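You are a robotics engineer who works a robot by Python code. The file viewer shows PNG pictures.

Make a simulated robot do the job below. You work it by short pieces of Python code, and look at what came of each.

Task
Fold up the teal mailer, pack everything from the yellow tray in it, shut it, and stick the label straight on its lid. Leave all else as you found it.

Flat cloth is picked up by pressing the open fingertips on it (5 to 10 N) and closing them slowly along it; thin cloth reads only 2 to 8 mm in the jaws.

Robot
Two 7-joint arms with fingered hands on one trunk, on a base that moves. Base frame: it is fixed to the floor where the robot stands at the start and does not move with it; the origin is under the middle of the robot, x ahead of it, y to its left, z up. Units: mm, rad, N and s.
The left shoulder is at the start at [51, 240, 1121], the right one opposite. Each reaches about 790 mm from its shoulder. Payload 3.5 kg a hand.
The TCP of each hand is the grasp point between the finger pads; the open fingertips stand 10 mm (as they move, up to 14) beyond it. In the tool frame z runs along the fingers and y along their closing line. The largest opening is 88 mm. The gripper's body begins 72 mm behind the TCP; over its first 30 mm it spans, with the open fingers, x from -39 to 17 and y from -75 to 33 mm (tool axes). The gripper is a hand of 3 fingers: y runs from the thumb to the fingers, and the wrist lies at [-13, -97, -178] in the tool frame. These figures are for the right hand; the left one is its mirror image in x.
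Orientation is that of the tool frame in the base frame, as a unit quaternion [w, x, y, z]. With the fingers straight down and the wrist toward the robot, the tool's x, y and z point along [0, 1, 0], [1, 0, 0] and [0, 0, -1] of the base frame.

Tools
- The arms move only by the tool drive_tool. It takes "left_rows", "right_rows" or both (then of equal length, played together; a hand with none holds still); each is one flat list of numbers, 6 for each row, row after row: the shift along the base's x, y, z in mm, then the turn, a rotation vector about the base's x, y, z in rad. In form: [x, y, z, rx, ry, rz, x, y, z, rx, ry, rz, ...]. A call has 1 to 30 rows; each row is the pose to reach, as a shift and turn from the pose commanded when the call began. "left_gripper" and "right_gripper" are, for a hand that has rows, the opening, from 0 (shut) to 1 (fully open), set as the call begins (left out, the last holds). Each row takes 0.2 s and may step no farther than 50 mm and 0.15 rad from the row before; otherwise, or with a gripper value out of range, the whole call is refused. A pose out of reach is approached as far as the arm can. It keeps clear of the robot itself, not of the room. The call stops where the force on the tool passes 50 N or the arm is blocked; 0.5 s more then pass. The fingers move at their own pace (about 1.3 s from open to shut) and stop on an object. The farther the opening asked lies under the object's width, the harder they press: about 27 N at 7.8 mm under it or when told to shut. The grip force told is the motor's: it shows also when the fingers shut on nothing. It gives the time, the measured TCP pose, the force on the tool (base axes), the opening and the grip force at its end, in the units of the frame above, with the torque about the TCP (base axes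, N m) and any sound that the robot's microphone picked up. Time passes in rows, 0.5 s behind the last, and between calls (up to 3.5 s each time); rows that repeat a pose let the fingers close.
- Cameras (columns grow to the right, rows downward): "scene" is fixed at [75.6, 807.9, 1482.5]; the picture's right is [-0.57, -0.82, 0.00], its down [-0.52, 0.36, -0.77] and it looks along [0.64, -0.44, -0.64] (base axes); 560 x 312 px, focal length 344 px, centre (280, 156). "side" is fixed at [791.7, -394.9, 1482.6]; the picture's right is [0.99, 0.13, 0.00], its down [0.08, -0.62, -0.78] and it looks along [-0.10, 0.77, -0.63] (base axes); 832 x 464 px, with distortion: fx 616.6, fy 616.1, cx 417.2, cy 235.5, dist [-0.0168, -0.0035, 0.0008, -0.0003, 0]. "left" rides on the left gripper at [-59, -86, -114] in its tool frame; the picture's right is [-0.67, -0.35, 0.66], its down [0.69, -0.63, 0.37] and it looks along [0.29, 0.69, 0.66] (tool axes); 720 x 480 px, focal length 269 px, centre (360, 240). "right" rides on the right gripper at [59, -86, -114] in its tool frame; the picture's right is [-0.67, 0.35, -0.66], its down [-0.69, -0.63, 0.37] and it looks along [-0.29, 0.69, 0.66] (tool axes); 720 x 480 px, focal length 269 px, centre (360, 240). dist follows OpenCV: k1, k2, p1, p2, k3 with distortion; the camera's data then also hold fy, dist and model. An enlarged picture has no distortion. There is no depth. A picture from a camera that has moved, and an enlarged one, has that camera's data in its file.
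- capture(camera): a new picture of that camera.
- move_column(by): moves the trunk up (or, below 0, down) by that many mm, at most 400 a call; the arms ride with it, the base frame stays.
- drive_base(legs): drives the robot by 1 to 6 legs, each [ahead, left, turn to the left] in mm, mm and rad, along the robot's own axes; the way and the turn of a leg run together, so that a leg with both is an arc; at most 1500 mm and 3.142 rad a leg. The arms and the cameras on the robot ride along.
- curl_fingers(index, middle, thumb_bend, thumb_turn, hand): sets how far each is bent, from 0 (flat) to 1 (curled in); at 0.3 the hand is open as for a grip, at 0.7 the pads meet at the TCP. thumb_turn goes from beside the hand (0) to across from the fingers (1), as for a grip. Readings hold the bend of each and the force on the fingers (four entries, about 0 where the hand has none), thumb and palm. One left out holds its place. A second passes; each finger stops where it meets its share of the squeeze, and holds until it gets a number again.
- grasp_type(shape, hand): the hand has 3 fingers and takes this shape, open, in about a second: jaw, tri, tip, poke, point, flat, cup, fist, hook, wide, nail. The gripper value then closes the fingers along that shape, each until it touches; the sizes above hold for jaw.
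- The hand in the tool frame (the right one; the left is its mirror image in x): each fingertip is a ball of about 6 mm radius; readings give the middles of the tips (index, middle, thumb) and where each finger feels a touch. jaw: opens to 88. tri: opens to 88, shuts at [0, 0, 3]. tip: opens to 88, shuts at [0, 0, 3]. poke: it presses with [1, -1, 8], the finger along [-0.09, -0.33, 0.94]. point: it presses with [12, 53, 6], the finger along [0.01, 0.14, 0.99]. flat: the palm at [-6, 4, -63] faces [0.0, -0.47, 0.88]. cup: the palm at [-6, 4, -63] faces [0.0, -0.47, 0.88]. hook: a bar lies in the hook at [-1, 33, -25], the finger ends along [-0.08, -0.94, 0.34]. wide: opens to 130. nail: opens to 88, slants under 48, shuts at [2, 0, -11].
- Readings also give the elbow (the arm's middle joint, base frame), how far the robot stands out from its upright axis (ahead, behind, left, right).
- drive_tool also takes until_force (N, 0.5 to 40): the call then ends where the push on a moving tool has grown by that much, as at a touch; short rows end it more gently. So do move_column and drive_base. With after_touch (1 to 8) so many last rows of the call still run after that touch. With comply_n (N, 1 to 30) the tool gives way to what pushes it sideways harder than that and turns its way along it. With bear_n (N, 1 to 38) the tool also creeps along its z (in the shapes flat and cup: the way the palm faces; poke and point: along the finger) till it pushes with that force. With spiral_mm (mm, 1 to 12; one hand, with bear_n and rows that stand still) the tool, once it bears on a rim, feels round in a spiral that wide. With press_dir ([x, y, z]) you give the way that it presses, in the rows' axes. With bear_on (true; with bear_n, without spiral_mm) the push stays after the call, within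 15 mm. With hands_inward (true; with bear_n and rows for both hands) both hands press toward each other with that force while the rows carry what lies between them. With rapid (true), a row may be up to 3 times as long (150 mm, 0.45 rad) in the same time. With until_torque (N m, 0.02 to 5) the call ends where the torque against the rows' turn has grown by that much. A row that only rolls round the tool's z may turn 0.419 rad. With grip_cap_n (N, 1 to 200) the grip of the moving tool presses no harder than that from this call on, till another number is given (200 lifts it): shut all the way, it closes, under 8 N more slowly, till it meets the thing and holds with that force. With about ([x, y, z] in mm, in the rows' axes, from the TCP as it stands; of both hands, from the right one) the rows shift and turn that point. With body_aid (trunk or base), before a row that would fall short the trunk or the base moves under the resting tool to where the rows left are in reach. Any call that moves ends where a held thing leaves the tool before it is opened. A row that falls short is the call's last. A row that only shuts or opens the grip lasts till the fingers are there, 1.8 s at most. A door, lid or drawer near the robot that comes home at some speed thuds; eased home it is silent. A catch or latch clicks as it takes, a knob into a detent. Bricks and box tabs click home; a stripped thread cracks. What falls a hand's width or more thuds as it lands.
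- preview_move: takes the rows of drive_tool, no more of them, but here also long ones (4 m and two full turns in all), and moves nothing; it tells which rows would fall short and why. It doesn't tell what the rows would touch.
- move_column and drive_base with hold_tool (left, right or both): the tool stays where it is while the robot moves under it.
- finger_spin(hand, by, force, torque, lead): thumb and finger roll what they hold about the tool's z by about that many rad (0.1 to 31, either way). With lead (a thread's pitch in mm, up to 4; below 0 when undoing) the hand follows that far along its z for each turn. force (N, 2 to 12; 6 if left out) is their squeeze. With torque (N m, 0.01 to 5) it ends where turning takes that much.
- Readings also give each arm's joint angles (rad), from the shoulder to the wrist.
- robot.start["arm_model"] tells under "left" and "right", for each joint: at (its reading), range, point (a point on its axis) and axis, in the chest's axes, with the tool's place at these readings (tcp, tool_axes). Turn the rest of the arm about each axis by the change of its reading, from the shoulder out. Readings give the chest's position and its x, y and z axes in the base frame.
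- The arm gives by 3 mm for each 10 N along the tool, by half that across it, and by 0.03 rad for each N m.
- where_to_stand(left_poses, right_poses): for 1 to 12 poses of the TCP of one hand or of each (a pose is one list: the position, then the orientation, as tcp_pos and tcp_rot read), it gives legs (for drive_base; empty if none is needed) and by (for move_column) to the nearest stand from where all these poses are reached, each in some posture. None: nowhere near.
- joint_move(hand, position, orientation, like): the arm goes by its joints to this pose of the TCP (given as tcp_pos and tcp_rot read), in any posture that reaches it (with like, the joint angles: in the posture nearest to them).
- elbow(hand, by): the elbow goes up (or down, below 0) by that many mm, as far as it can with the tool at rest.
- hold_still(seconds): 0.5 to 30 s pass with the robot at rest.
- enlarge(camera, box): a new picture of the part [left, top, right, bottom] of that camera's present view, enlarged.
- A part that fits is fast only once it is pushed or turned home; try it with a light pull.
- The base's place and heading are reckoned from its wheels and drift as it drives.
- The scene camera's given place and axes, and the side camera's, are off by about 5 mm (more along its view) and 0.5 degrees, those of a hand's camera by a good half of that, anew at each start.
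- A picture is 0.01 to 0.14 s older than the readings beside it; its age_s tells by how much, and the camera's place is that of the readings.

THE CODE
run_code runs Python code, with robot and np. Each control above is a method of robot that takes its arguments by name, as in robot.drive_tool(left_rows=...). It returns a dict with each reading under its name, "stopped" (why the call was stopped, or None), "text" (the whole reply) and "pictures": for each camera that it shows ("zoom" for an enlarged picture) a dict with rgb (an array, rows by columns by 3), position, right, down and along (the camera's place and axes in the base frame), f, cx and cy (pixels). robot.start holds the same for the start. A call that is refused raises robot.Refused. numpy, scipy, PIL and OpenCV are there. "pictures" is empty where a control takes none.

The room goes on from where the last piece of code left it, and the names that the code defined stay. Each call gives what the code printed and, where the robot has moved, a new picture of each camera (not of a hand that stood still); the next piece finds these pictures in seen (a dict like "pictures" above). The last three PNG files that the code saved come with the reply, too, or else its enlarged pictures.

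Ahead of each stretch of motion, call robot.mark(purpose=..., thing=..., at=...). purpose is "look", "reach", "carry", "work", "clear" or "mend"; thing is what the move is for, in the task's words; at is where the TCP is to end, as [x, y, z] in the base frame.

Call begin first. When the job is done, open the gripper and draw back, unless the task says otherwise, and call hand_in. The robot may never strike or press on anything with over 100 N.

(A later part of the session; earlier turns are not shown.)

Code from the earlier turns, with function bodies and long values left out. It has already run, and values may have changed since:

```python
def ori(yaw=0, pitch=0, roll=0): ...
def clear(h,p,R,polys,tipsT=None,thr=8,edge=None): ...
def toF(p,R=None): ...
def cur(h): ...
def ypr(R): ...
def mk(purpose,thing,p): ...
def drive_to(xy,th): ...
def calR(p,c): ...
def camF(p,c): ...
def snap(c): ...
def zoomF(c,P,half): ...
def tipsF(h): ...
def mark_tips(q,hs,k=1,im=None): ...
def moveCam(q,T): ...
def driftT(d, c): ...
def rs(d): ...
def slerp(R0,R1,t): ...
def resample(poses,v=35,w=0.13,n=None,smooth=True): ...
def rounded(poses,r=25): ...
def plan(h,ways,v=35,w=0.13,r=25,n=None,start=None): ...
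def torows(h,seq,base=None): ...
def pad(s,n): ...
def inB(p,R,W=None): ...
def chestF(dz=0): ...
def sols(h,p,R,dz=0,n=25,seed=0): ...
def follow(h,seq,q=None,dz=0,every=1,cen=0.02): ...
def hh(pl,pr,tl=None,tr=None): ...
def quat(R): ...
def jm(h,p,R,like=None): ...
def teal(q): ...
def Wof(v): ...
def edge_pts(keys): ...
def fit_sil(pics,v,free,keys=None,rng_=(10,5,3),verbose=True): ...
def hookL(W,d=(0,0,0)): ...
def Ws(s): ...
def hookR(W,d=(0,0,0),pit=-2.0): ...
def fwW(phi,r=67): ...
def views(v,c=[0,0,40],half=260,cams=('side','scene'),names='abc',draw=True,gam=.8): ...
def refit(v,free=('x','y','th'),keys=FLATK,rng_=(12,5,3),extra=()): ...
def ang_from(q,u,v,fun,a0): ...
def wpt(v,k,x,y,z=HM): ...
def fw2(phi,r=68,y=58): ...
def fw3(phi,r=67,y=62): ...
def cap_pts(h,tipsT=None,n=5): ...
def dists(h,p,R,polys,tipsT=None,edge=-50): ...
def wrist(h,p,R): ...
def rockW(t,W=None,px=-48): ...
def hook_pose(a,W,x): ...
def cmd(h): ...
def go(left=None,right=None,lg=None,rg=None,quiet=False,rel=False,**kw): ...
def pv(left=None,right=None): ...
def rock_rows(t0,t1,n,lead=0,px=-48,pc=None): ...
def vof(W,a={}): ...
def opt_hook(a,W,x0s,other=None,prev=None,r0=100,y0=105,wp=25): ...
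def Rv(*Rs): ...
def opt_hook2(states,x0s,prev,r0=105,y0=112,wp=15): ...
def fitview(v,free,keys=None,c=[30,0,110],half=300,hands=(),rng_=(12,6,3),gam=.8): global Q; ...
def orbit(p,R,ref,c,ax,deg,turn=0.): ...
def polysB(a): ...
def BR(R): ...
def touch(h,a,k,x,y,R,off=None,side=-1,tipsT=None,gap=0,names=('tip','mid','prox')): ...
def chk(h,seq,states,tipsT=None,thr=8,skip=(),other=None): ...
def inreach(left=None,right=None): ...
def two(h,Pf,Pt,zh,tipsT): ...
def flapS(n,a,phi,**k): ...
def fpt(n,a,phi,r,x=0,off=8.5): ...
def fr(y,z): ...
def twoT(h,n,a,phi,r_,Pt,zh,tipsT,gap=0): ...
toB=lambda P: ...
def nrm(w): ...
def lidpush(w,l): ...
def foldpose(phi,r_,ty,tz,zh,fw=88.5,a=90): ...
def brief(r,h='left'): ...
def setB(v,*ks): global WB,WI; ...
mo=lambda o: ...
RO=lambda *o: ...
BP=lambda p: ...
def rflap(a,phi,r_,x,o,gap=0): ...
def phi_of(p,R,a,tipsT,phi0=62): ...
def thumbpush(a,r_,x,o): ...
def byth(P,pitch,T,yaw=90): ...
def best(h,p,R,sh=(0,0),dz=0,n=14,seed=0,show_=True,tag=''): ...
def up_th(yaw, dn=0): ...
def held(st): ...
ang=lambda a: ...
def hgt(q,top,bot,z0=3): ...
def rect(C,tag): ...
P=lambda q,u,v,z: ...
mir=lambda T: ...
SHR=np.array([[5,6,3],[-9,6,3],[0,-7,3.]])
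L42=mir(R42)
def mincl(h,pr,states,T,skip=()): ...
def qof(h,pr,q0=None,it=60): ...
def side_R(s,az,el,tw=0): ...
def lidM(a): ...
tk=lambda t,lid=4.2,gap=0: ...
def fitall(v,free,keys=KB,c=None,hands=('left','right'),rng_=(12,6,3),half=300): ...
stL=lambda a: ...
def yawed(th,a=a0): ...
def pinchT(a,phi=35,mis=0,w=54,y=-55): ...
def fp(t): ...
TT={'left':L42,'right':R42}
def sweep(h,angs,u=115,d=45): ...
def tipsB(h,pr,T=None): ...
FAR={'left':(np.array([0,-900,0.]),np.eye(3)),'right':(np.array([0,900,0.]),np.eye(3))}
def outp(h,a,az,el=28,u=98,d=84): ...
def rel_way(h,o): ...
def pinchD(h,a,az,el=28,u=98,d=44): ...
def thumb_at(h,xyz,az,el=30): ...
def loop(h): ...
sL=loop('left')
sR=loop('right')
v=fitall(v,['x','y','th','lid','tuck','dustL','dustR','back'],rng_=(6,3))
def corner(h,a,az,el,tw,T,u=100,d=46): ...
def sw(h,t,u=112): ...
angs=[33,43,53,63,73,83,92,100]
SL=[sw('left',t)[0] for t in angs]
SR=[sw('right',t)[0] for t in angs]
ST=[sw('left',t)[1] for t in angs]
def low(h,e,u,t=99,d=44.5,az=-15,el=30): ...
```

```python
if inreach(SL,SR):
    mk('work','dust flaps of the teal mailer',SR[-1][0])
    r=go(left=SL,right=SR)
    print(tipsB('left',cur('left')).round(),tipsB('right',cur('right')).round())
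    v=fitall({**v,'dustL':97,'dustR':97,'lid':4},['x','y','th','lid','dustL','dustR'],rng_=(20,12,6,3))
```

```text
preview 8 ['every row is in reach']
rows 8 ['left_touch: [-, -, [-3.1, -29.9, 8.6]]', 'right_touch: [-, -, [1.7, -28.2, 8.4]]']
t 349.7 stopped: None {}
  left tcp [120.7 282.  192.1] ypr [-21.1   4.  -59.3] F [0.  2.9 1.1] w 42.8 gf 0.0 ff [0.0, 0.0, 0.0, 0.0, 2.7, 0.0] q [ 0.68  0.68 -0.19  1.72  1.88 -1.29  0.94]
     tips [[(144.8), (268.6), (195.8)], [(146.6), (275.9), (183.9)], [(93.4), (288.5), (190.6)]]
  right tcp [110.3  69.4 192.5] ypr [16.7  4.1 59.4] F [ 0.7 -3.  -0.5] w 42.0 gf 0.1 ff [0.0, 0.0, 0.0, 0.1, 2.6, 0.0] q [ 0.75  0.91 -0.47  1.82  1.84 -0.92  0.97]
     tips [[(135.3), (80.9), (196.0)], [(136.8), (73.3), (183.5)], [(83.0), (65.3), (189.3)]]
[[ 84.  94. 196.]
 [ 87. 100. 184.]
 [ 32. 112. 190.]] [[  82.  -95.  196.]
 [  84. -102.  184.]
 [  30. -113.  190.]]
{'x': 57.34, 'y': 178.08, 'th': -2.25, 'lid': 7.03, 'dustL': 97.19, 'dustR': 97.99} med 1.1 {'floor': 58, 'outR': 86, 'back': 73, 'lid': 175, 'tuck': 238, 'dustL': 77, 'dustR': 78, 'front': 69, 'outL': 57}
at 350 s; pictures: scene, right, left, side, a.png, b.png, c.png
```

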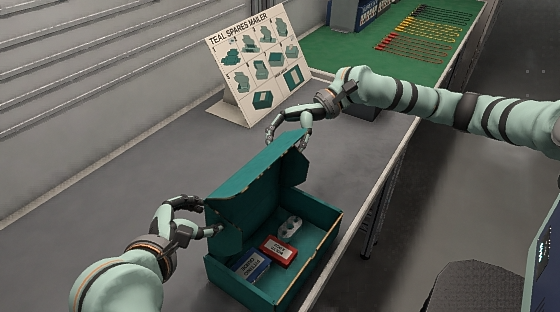

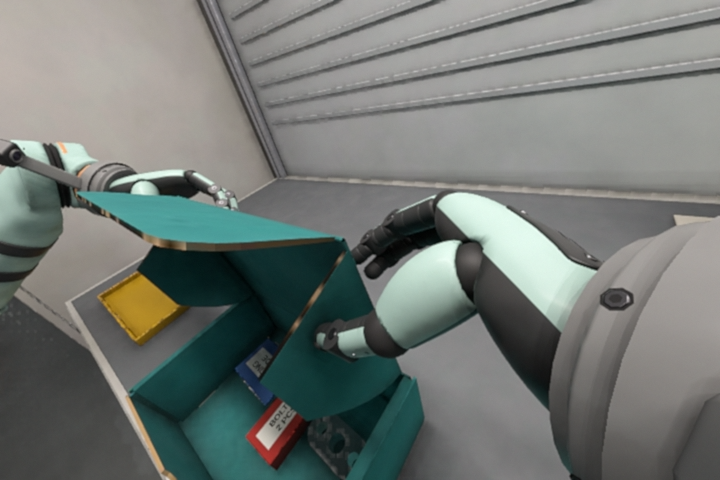

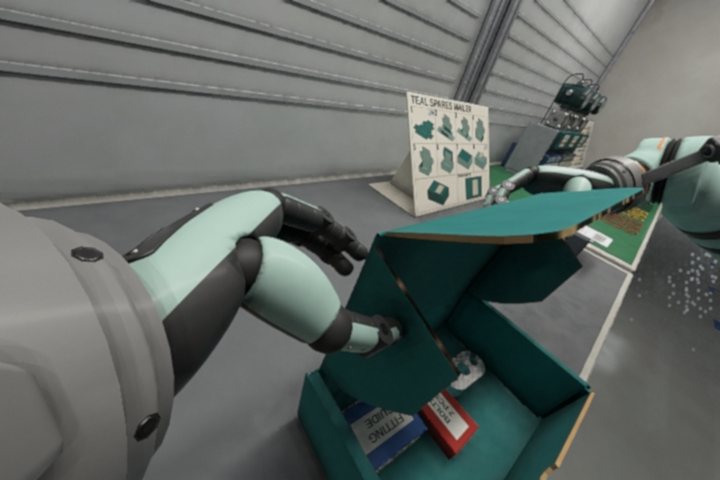

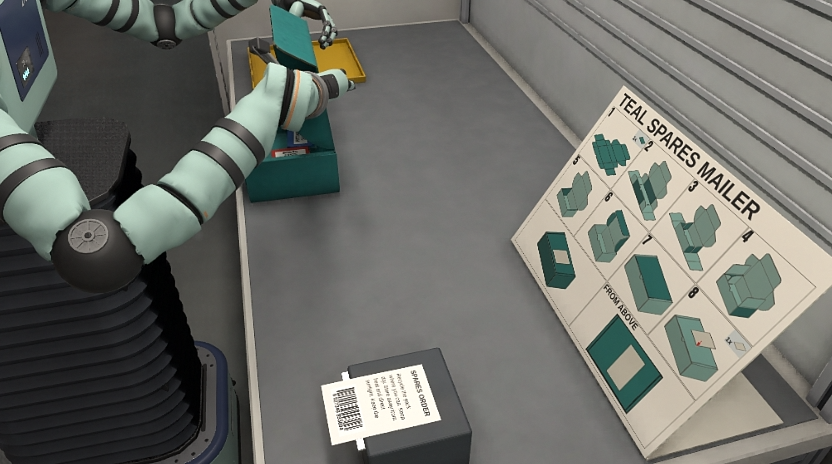

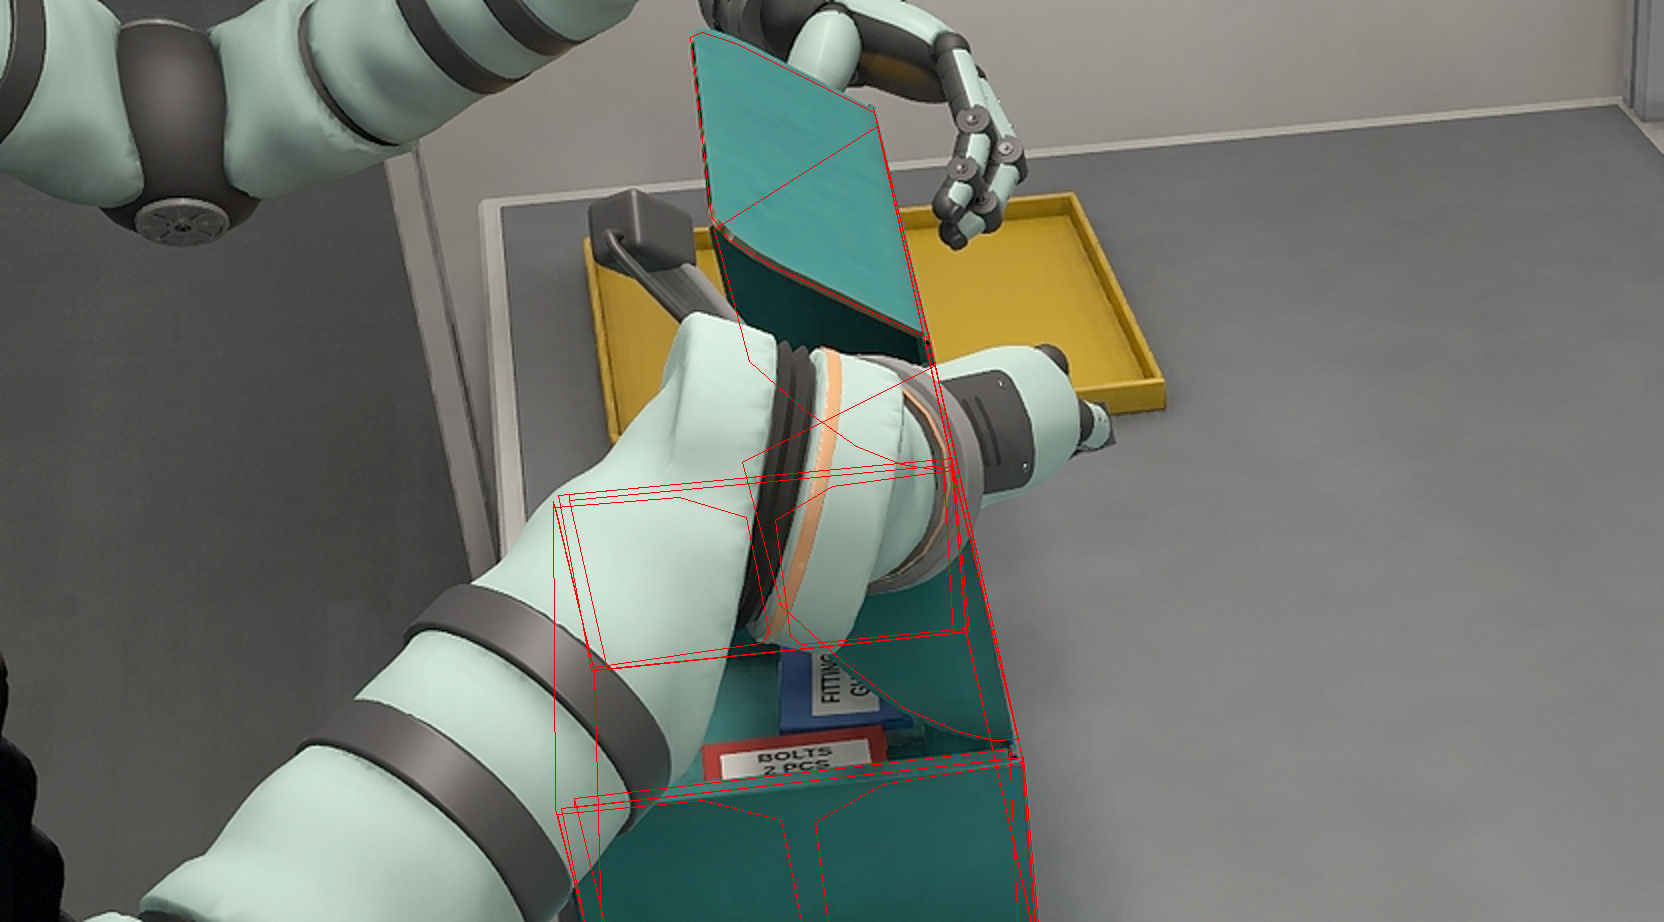

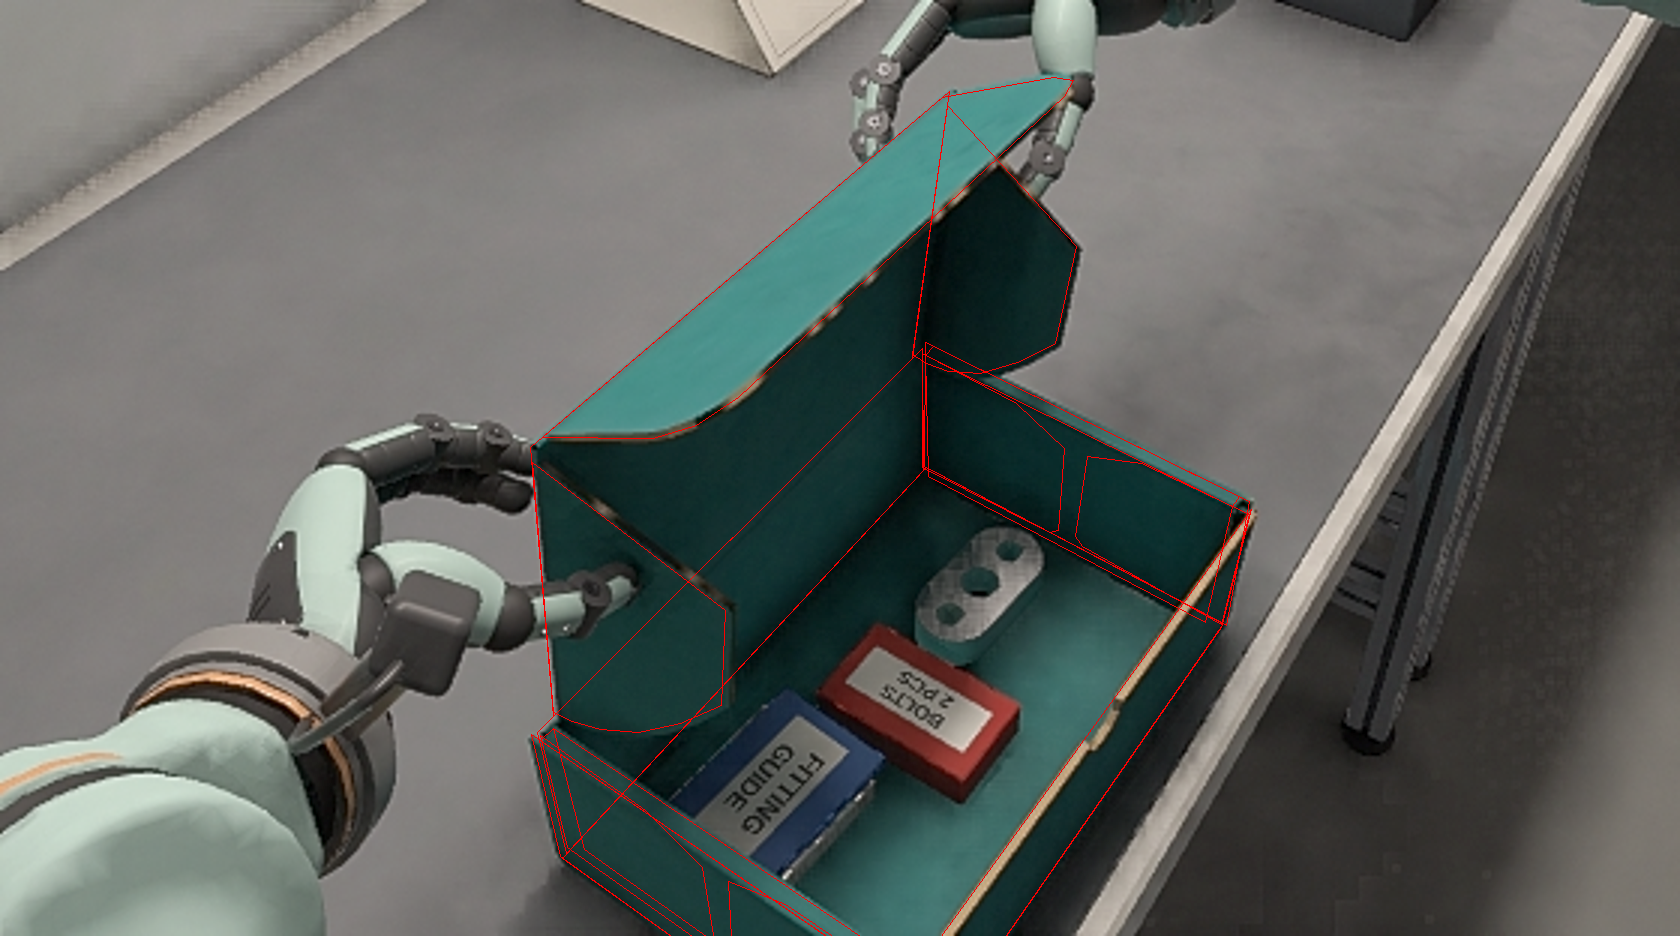

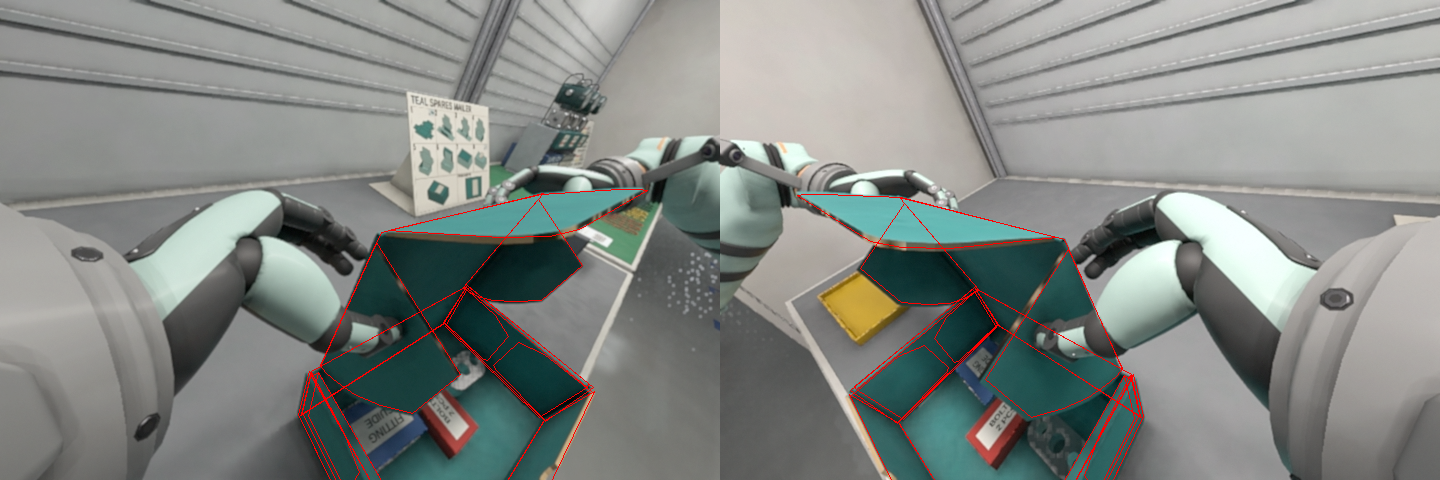

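```python
es=(84,80,76,71,66,61,56);us=(110,108,106,104,102,100,98)
LL=[low('left',e,u,100,d)[0] for e,u,d in zip(es,us,(42.5,44,44.5,44.5,44.5,44.5,44.5))];LR=[low('right',e,u,100,d)[0] for e,u,d in zip(es,us,(42.5,44,44.5,44.5,44.5,44.5,44.5))]
if inreach(LL,LR):
    mk('work','lid of the teal mailer',LR[-1][0])
    r=go(left=LL,right=LR)
    print(tipsB('left',cur('left')).round(),tipsB('right',cur('right')).round())
    v=fitall({**v,'back':90,'lid':33},['x','y','th','lid','dustL','dustR','tuck'],rng_=(20,12,6,3))
```

```text
preview 7 ['every row is in reach']
rows 7 ['left_touch: [[-5.5, 23.2, 3.8], -, [-2.5, -31.1, 9.6]]', 'right_touch: [[5.1, 23.0, 5.6], -, [2.0, -29.3, 9.1]]']
t 351.7 stopped: None {}
  left tcp [ 68.1 283.1 153.5] ypr [-52.6  44.7 -40.2] F [0.3 1.4 1.9] w 43.4 gf 0.0 ff [1.6, 0.0, 0.0, 0.0, 1.4, 0.1] q [ 0.31  0.47 -0.03  1.98  1.73 -1.06  0.26]
     tips [[(87.5), (270.6), (169.4)], [(94.5), (277.2), (160.2)], [(45.8), (289.5), (136.8)]]
  right tcp [ 60.8  72.6 152.3] ypr [48.5 44.8 40.3] F [-0.3 -1.3  0.9] w 42.3 gf 0.2 ff [1.2, 0.1, 0.0, 0.0, 1.7, 0.1] q [ 0.37  0.79 -0.36  2.05  1.56 -0.56  0.35]
     tips [[(80.5), (84.4), (167.4)], [(88.2), (76.3), (158.5)], [(39.2), (68.4), (135.4)]]
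[[ 26.  93. 170.]
 [ 35.  99. 160.]
 [-15. 110. 137.]] [[  27.  -94.  168.]
 [  35. -100.  159.]
 [ -14. -112.  136.]]
{'x': 56.92, 'y': 178.94, 'th': -2.08, 'lid': 32.65, 'dustL': 93.39, 'dustR': 97.65, 'tuck': 51.61} med 1.0 {'floor': 75, 'outR': 67, 'outL': 59, 'back': 89, 'lid': 149, 'tuck': 125, 'dustL': 74, 'dustR': 55, 'front': 98}
at 352 s; pictures: scene, right, left, side, a.png, b.png, c.png
```

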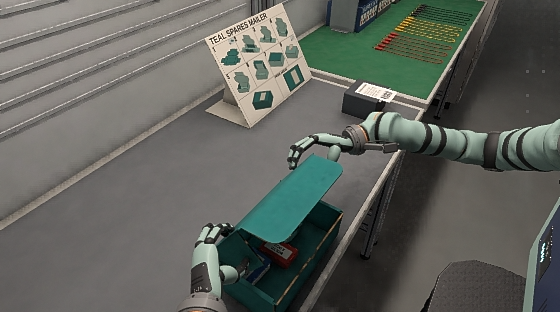

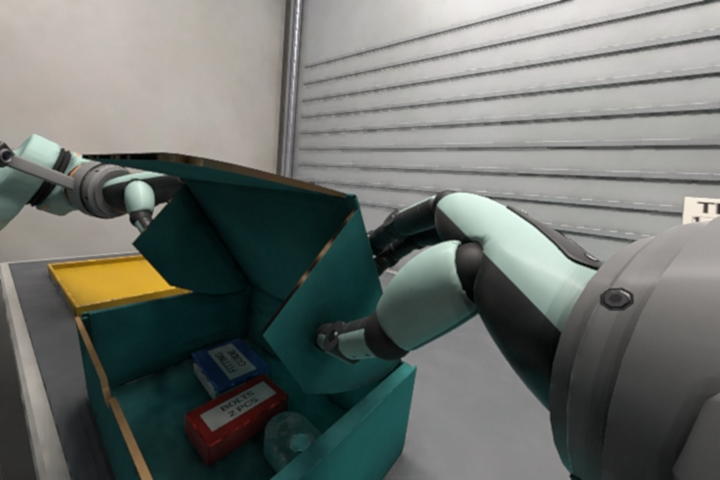

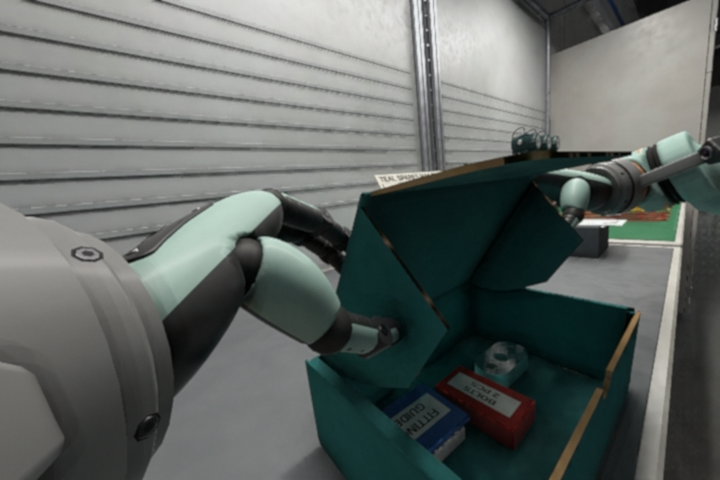

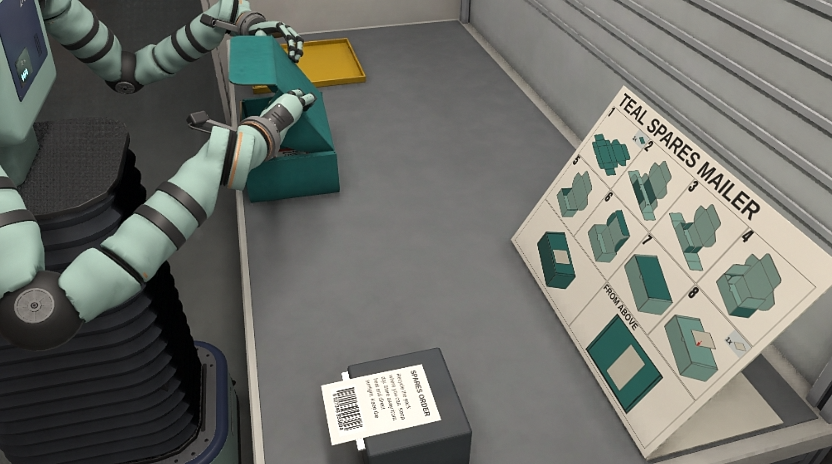

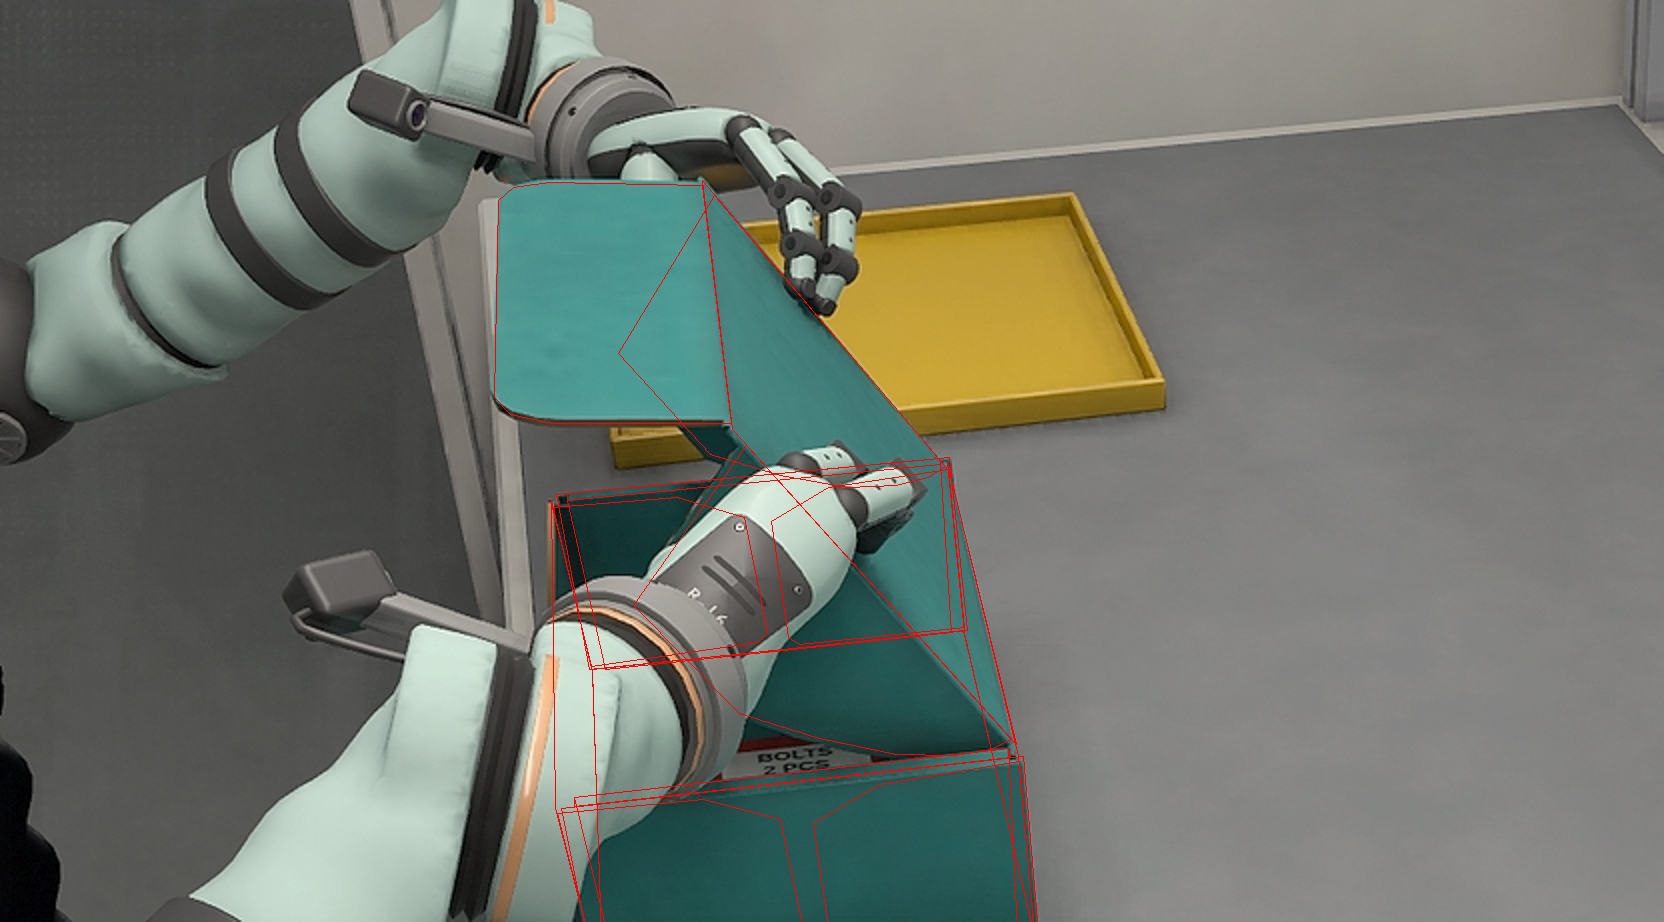

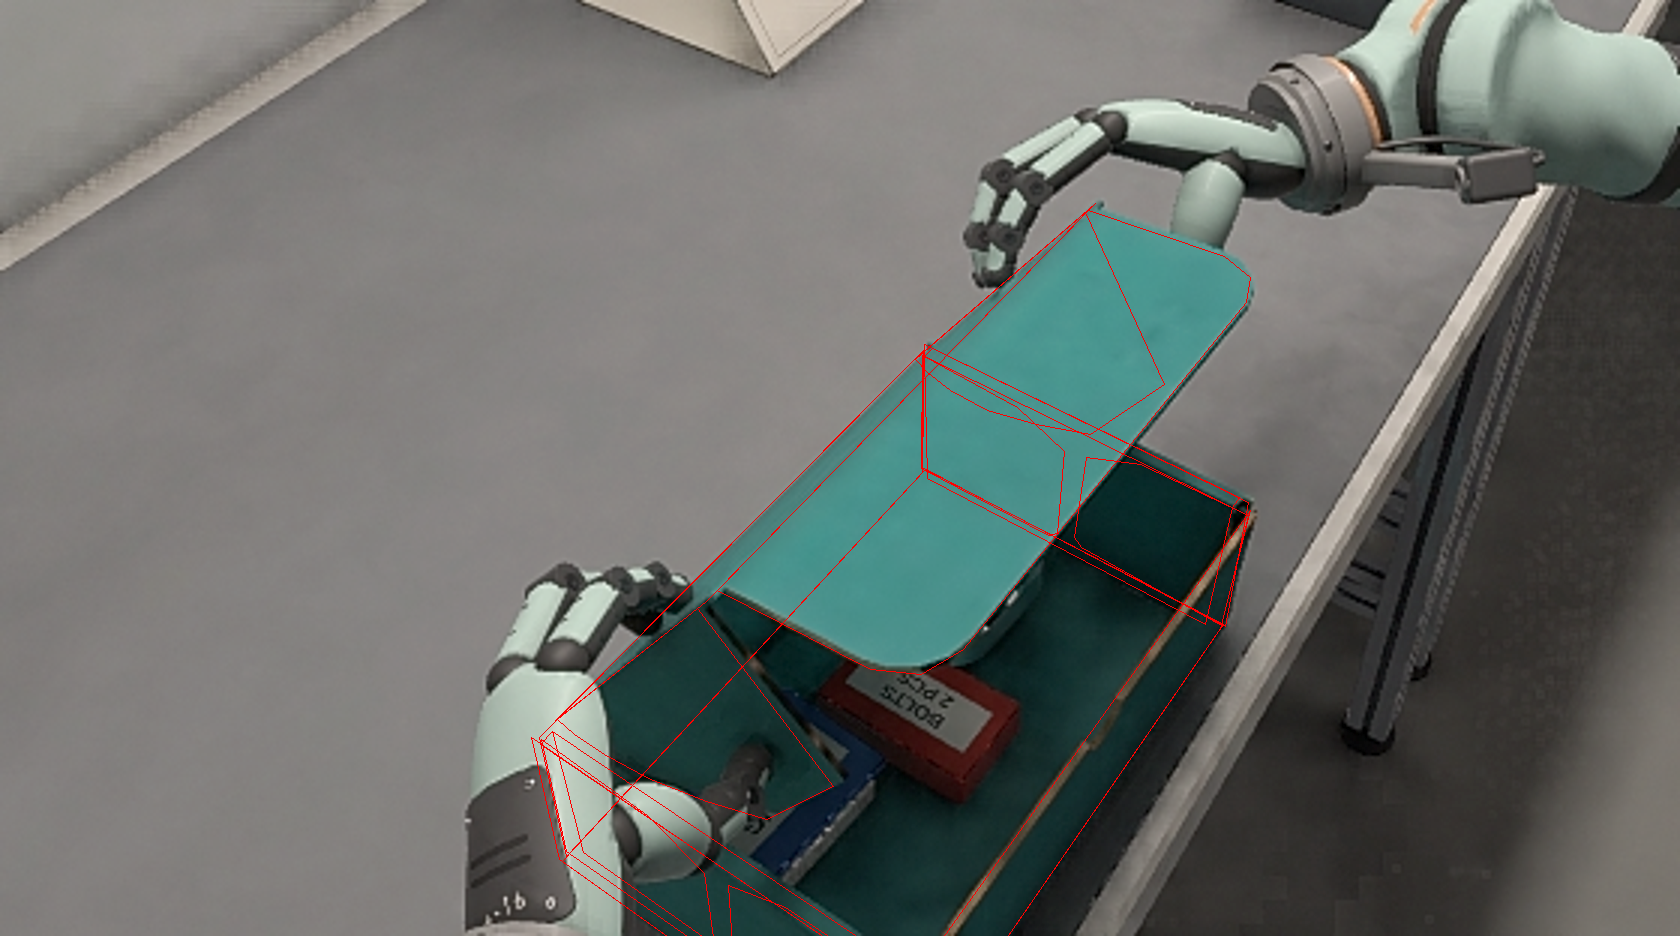

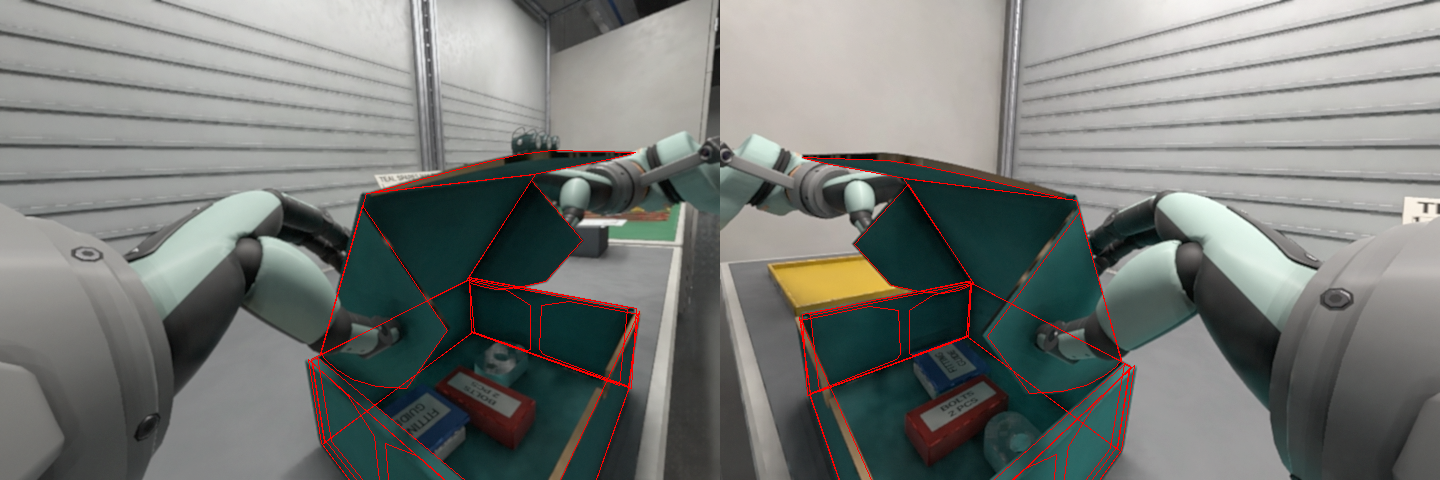

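```python
v.update(x=56.9,y=178.7,th=-2.15,back=90);setB(v,'lid','dustL','dustR','back','tuck')
pinL=low('left',31.5,91,90)[0]
def tk(e,t,w,y,hd,pt,roll=0,gap=0):
    a={'lid':90-e,'tuck':t,'dustL':90,'dustR':90};R=BR(ori(hd,pt,roll))
    return touch('right',a,'tuck',305+w,y,R,off=np.array([-2,0,3.]),side=-1,tipsT=SHR,gap=gap,names=('tip','ttip')),a
for hd,pt,y in((30,60,30),(45,60,30),(45,50,30),(55,55,30),(45,50,10)):
    S=[tk(32,51,50,y,hd,pt-12),tk(32,80,49,y,hd,pt-5),tk(32,106,48,y,hd,pt),tk(23,103,48,y,hd,pt)]
    print('---',hd,pt,y)
    for pr,a in S: print(pr[0].round(),dict(list(clear('right',*pr,polysB(a),SHR,8,edge=-50).items())[:5]),hh(pinL,pr,L42,SHR))
    follow('right',[s[0] for s in S],q=[.4,.6,-.3,2.1,.6,-.5,.8])
    inreach([pinL],[s[0] for s in S])
```

```text
--- 30 60 30
[-46. 213. 156.] {'tuck:ttip': -0.1, 'tuck:tip1': 6.1} (109, 'tip0', 'tip0')
[-35. 213. 130.] {'tuck:ttip': -0.1, 'tuck:tip1': -0.1, 'tuck:tip0': 5.1} (98, 'tip0', 'tip0')
[-20. 212. 118.] {'tuck:tip1': -0.0, 'tuck:mid1': 3.8, 'tuck:ttip': 5.6, 'tuck:tip0': 6.7} (88, 'tip0', 'tip0')
[-27. 212.  94.] {'tuck:tip1': -0.2, 'front:ttip': 0.6, 'tuck:mid1': 2.0, 'tuck:tip0': 6.7, 'tuck:ttip': 6.8} (87, 'ttip', 'tip0')
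   0 [ 0.18  0.13 -0.9   2.42 -0.19 -1.18  0.81] m 0.1 err 0 elb [-327.  -84.   23.]
   1 [ 0.15  0.24 -0.92  2.3  -0.49 -0.88  0.98] m 0.21 err 0 elb [-336. -115.   25.]
   2 [ 0.14  0.26 -0.9   2.2  -0.72 -0.7   1.13] m 0.31 err 0 elb [-339. -122.   26.]
   3 [ 0.09  0.27 -0.91  2.15 -0.88 -0.64  1.23] m 0.36 err 0 elb [-354. -124.   26.]
preview 4 ['every row is in reach']
--- 45 60 30
[-46. 212. 156.] {'tuck:ttip': -0.2, 'tuck:tip1': 5.8, 'tuck:thumb': 7.7} (109, 'tip0', 'tip1')
[-35. 212. 131.] {'tuck:tip1': -0.0, 'tuck:ttip': 0.5, 'tuck:tip0': 7.3} (98, 'tip0', 'mid1')
[-21. 211. 118.] {'tuck:tip1': -0.2, 'tuck:mid1': 3.2, 'tuck:ttip': 6.2} (89, 'tip0', 'mid1')
[-28. 211.  95.] {'tuck:tip1': -0.2, 'front:ttip': 1.3, 'tuck:mid1': 1.7, 'tuck:ttip': 7.7} (89, 'ttip', 'tip0')
   0 [ 0.27  0.31 -0.77  2.43  0.21 -1.01  0.65] m 0.08 err 0 elb [-294. -137.   37.]
   1 [ 0.18  0.35 -0.78  2.32 -0.01 -0.63  0.61] m 0.2 err 0 elb [-322. -151.   35.]
   2 [ 0.15  0.34 -0.75  2.21 -0.15 -0.39  0.6 ] m 0.31 err 0 elb [-332. -148.   33.]
   3 [ 0.09  0.33 -0.76  2.16 -0.24 -0.29  0.59] m 0.35 err 0 elb [-351. -146.   31.]
preview 4 ['every row is in reach']
--- 45 50 30
[-46. 213. 155.] {'tuck:ttip': -0.2, 'tuck:tip1': 3.9, 'tuck:tip0': 7.2} (105, 'tip0', 'mid1')
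[-36. 212. 132.] {'tuck:tip1': -0.2, 'tuck:ttip': 2.2, 'tuck:tip0': 7.2, 'tuck:mid1': 7.2} (95, 'tip0', 'mid1')
[-21. 211. 118.] {'tuck:tip1': -0.2, 'tuck:mid1': 1.3, 'tuck:ttip': 7.8} (86, 'tip0', 'mid1')
[-28. 212.  95.] {'tuck:mid1': -0.2, 'tuck:tip1': -0.1, 'front:ttip': 2.8, 'tuck:prox1': 7.8} (89, 'ttip', 'tip0')
   0 [ 0.44  0.32 -0.78  2.45  0.43 -1.37  0.84] m 0.06 err 0 elb [-243. -134.   53.]
   1 [ 0.33  0.39 -0.81  2.38  0.19 -1.    0.76] m 0.14 err 0 elb [-275. -156.   48.]
   2 [ 0.29  0.41 -0.8   2.29  0.04 -0.75  0.73] m 0.23 err 0 elb [-288. -163.   46.]
   3 [ 0.23  0.4  -0.82  2.25 -0.04 -0.66  0.72] m 0.26 err 0 elb [-308. -164.   41.]
preview 4 ['every row is in reach']
--- 55 55 30
[-46. 212. 156.] {'tuck:ttip': -0.1, 'tuck:tip1': 5.1} (106, 'tip0', 'mid1')
[-36. 211. 131.] {'tuck:tip1': -0.2, 'tuck:ttip': 1.2} (95, 'tip0', 'mid1')
[-21. 211. 118.] {'tuck:tip1': -0.2, 'tuck:mid1': 2.3, 'tuck:ttip': 7.1} (86, 'tip0', 'mid1')
[-28. 211.  95.] {'tuck:tip1': -0.1, 'tuck:mid1': 0.7, 'front:ttip': 2.1} (90, 'ttip', 'tip0')
   0 [ 0.45  0.48 -0.75  2.42  0.52 -1.01  0.67] m 0.09 err 0 elb [-237. -180.   71.]
   1 [ 0.34  0.5  -0.76  2.32  0.36 -0.66  0.52] m 0.2 err 0 elb [-272. -187.   61.]
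   2 [ 0.3   0.5  -0.76  2.22  0.27 -0.43  0.45] m 0.3 err 0 elb [-282. -188.   58.]
   3 [ 0.26  0.49 -0.78  2.18  0.22 -0.34  0.41] m 0.34 err 0 elb [-298. -188.   53.]
preview 4 ['every row is in reach']
--- 45 50 10
[-46. 193. 155.] {'tuck:ttip': -0.2, 'tuck:tip1': 3.9, 'tuck:tip0': 7.2} (118, 'tip0', 'mid1')
[-36. 192. 132.] {'tuck:tip1': -0.2, 'tuck:ttip': 2.2, 'tuck:tip0': 7.2, 'tuck:mid1': 7.2} (109, 'tip0', 'mid1')
[-22. 191. 118.] {'tuck:tip1': -0.2, 'tuck:mid1': 1.3, 'tuck:ttip': 7.8} (101, 'tip0', 'mid1')
[-29. 192.  95.] {'tuck:mid1': -0.2, 'tuck:tip1': -0.1, 'front:ttip': 2.8, 'tuck:prox1': 7.8} (105, 'ttip', 'tip0')
   0 [ 0.4   0.38 -0.73  2.49  0.47 -1.35  0.81] m 0.02 err 0 elb [-252. -152.   54.]
   1 [ 0.28  0.43 -0.75  2.41  0.25 -0.96  0.69] m 0.1 err 0 elb [-289. -170.   48.]
   2 [ 0.24  0.44 -0.74  2.32  0.12 -0.71  0.65] m 0.19 err 0 elb [-303. -175.   46.]
   3 [ 0.18  0.44 -0.76  2.28  0.04 -0.62  0.62] m 0.23 err 0 elb [-323. -175.   43.]
preview 4 ['every row is in reach']
at 352 s; pictures: scene, side
```

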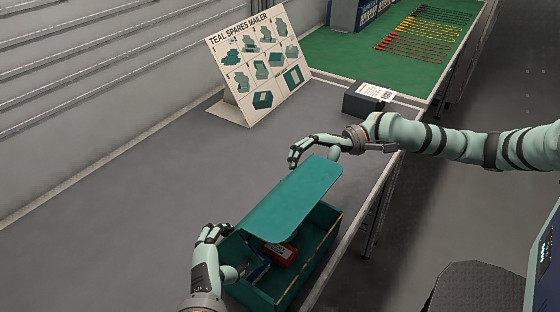

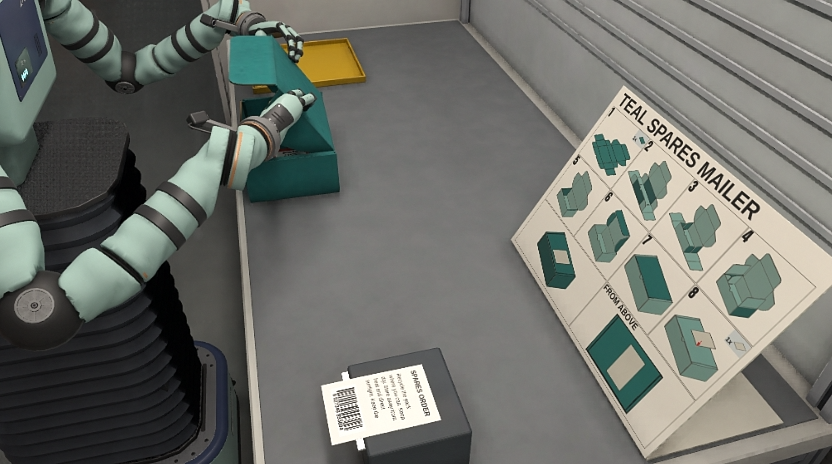

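```python
es=(51,46,41,37,34);us=(96,94.5,93,92,91);ts=(99,97,94,91.5,90)
LL=[low('left',e,u,t)[0] for e,u,t in zip(es,us,ts)];LR=[low('right',e,u,t)[0] for e,u,t in zip(es,us,ts)]
if inreach(LL,LR):
    mk('work','lid of the teal mailer',LR[-1][0])
    r=go(left=LL,right=LR)
    print(tipsB('left',cur('left')).round(),tipsB('right',cur('right')).round())
    v=fitall({**v,'back':90,'lid':55,'dustL':90,'dustR':90},['x','y','th','lid','dustL','dustR','tuck'],rng_=(12,6,3))
```

```text
preview 5 ['every row is in reach']
rows 5 ['left_touch: [[-5.6, 22.2, 4.9], -, [-3.1, -31.0, 9.0]]', 'right_touch: [[6.3, 20.9, 3.8], -, [3.1, -31.4, 9.7]]']
t 353.3 stopped: None {}
  left tcp [ 52.3 292.1 116.2] ypr [-60.5  59.5 -22.2] F [-0.1  0.5  2.5] w 41.4 gf 0.0 ff [1.5, 0.1, 0.0, 0.0, 1.1, 0.0] q [ 0.16  0.26  0.08  1.92  1.98 -1.11 -0.46]
     tips [[(63.7), (278.5), (137.3)], [(74.2), (286.4), (132.4)], [(38.9), (297.0), (93.7)]]
  right tcp [ 44.3  65.  118.8] ypr [56.2 59.8 22.3] F [ 0.3 -1.3 -0.4] w 41.4 gf 0.2 ff [0.2, 0.2, 0.1, 0.1, 1.3, 0.0] q [ 0.15  0.53 -0.21  1.98  1.99 -0.62 -0.63]
     tips [[(56.1), (76.3), (140.6)], [(67.4), (68.8), (134.8)], [(30.9), (61.6), (95.4)]]
[[  3. 101. 138.]
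 [ 14. 108. 133.]
 [-23. 119.  93.]] [[   3. -102.  141.]
 [  14. -109.  135.]
 [ -23. -120.   95.]]
{'x': 56.72, 'y': 178.67, 'th': -2.2, 'lid': 55.27, 'dustL': 81.24, 'dustR': 94.01, 'tuck': 50.69} med 1.08 {'floor': 62, 'outR': 44, 'outL': 66, 'back': 94, 'lid': 163, 'tuck': 130, 'dustL': 49, 'front': 105, 'dustR': 35}
at 353 s; pictures: scene, right, left, side, a.png, b.png, c.png
```

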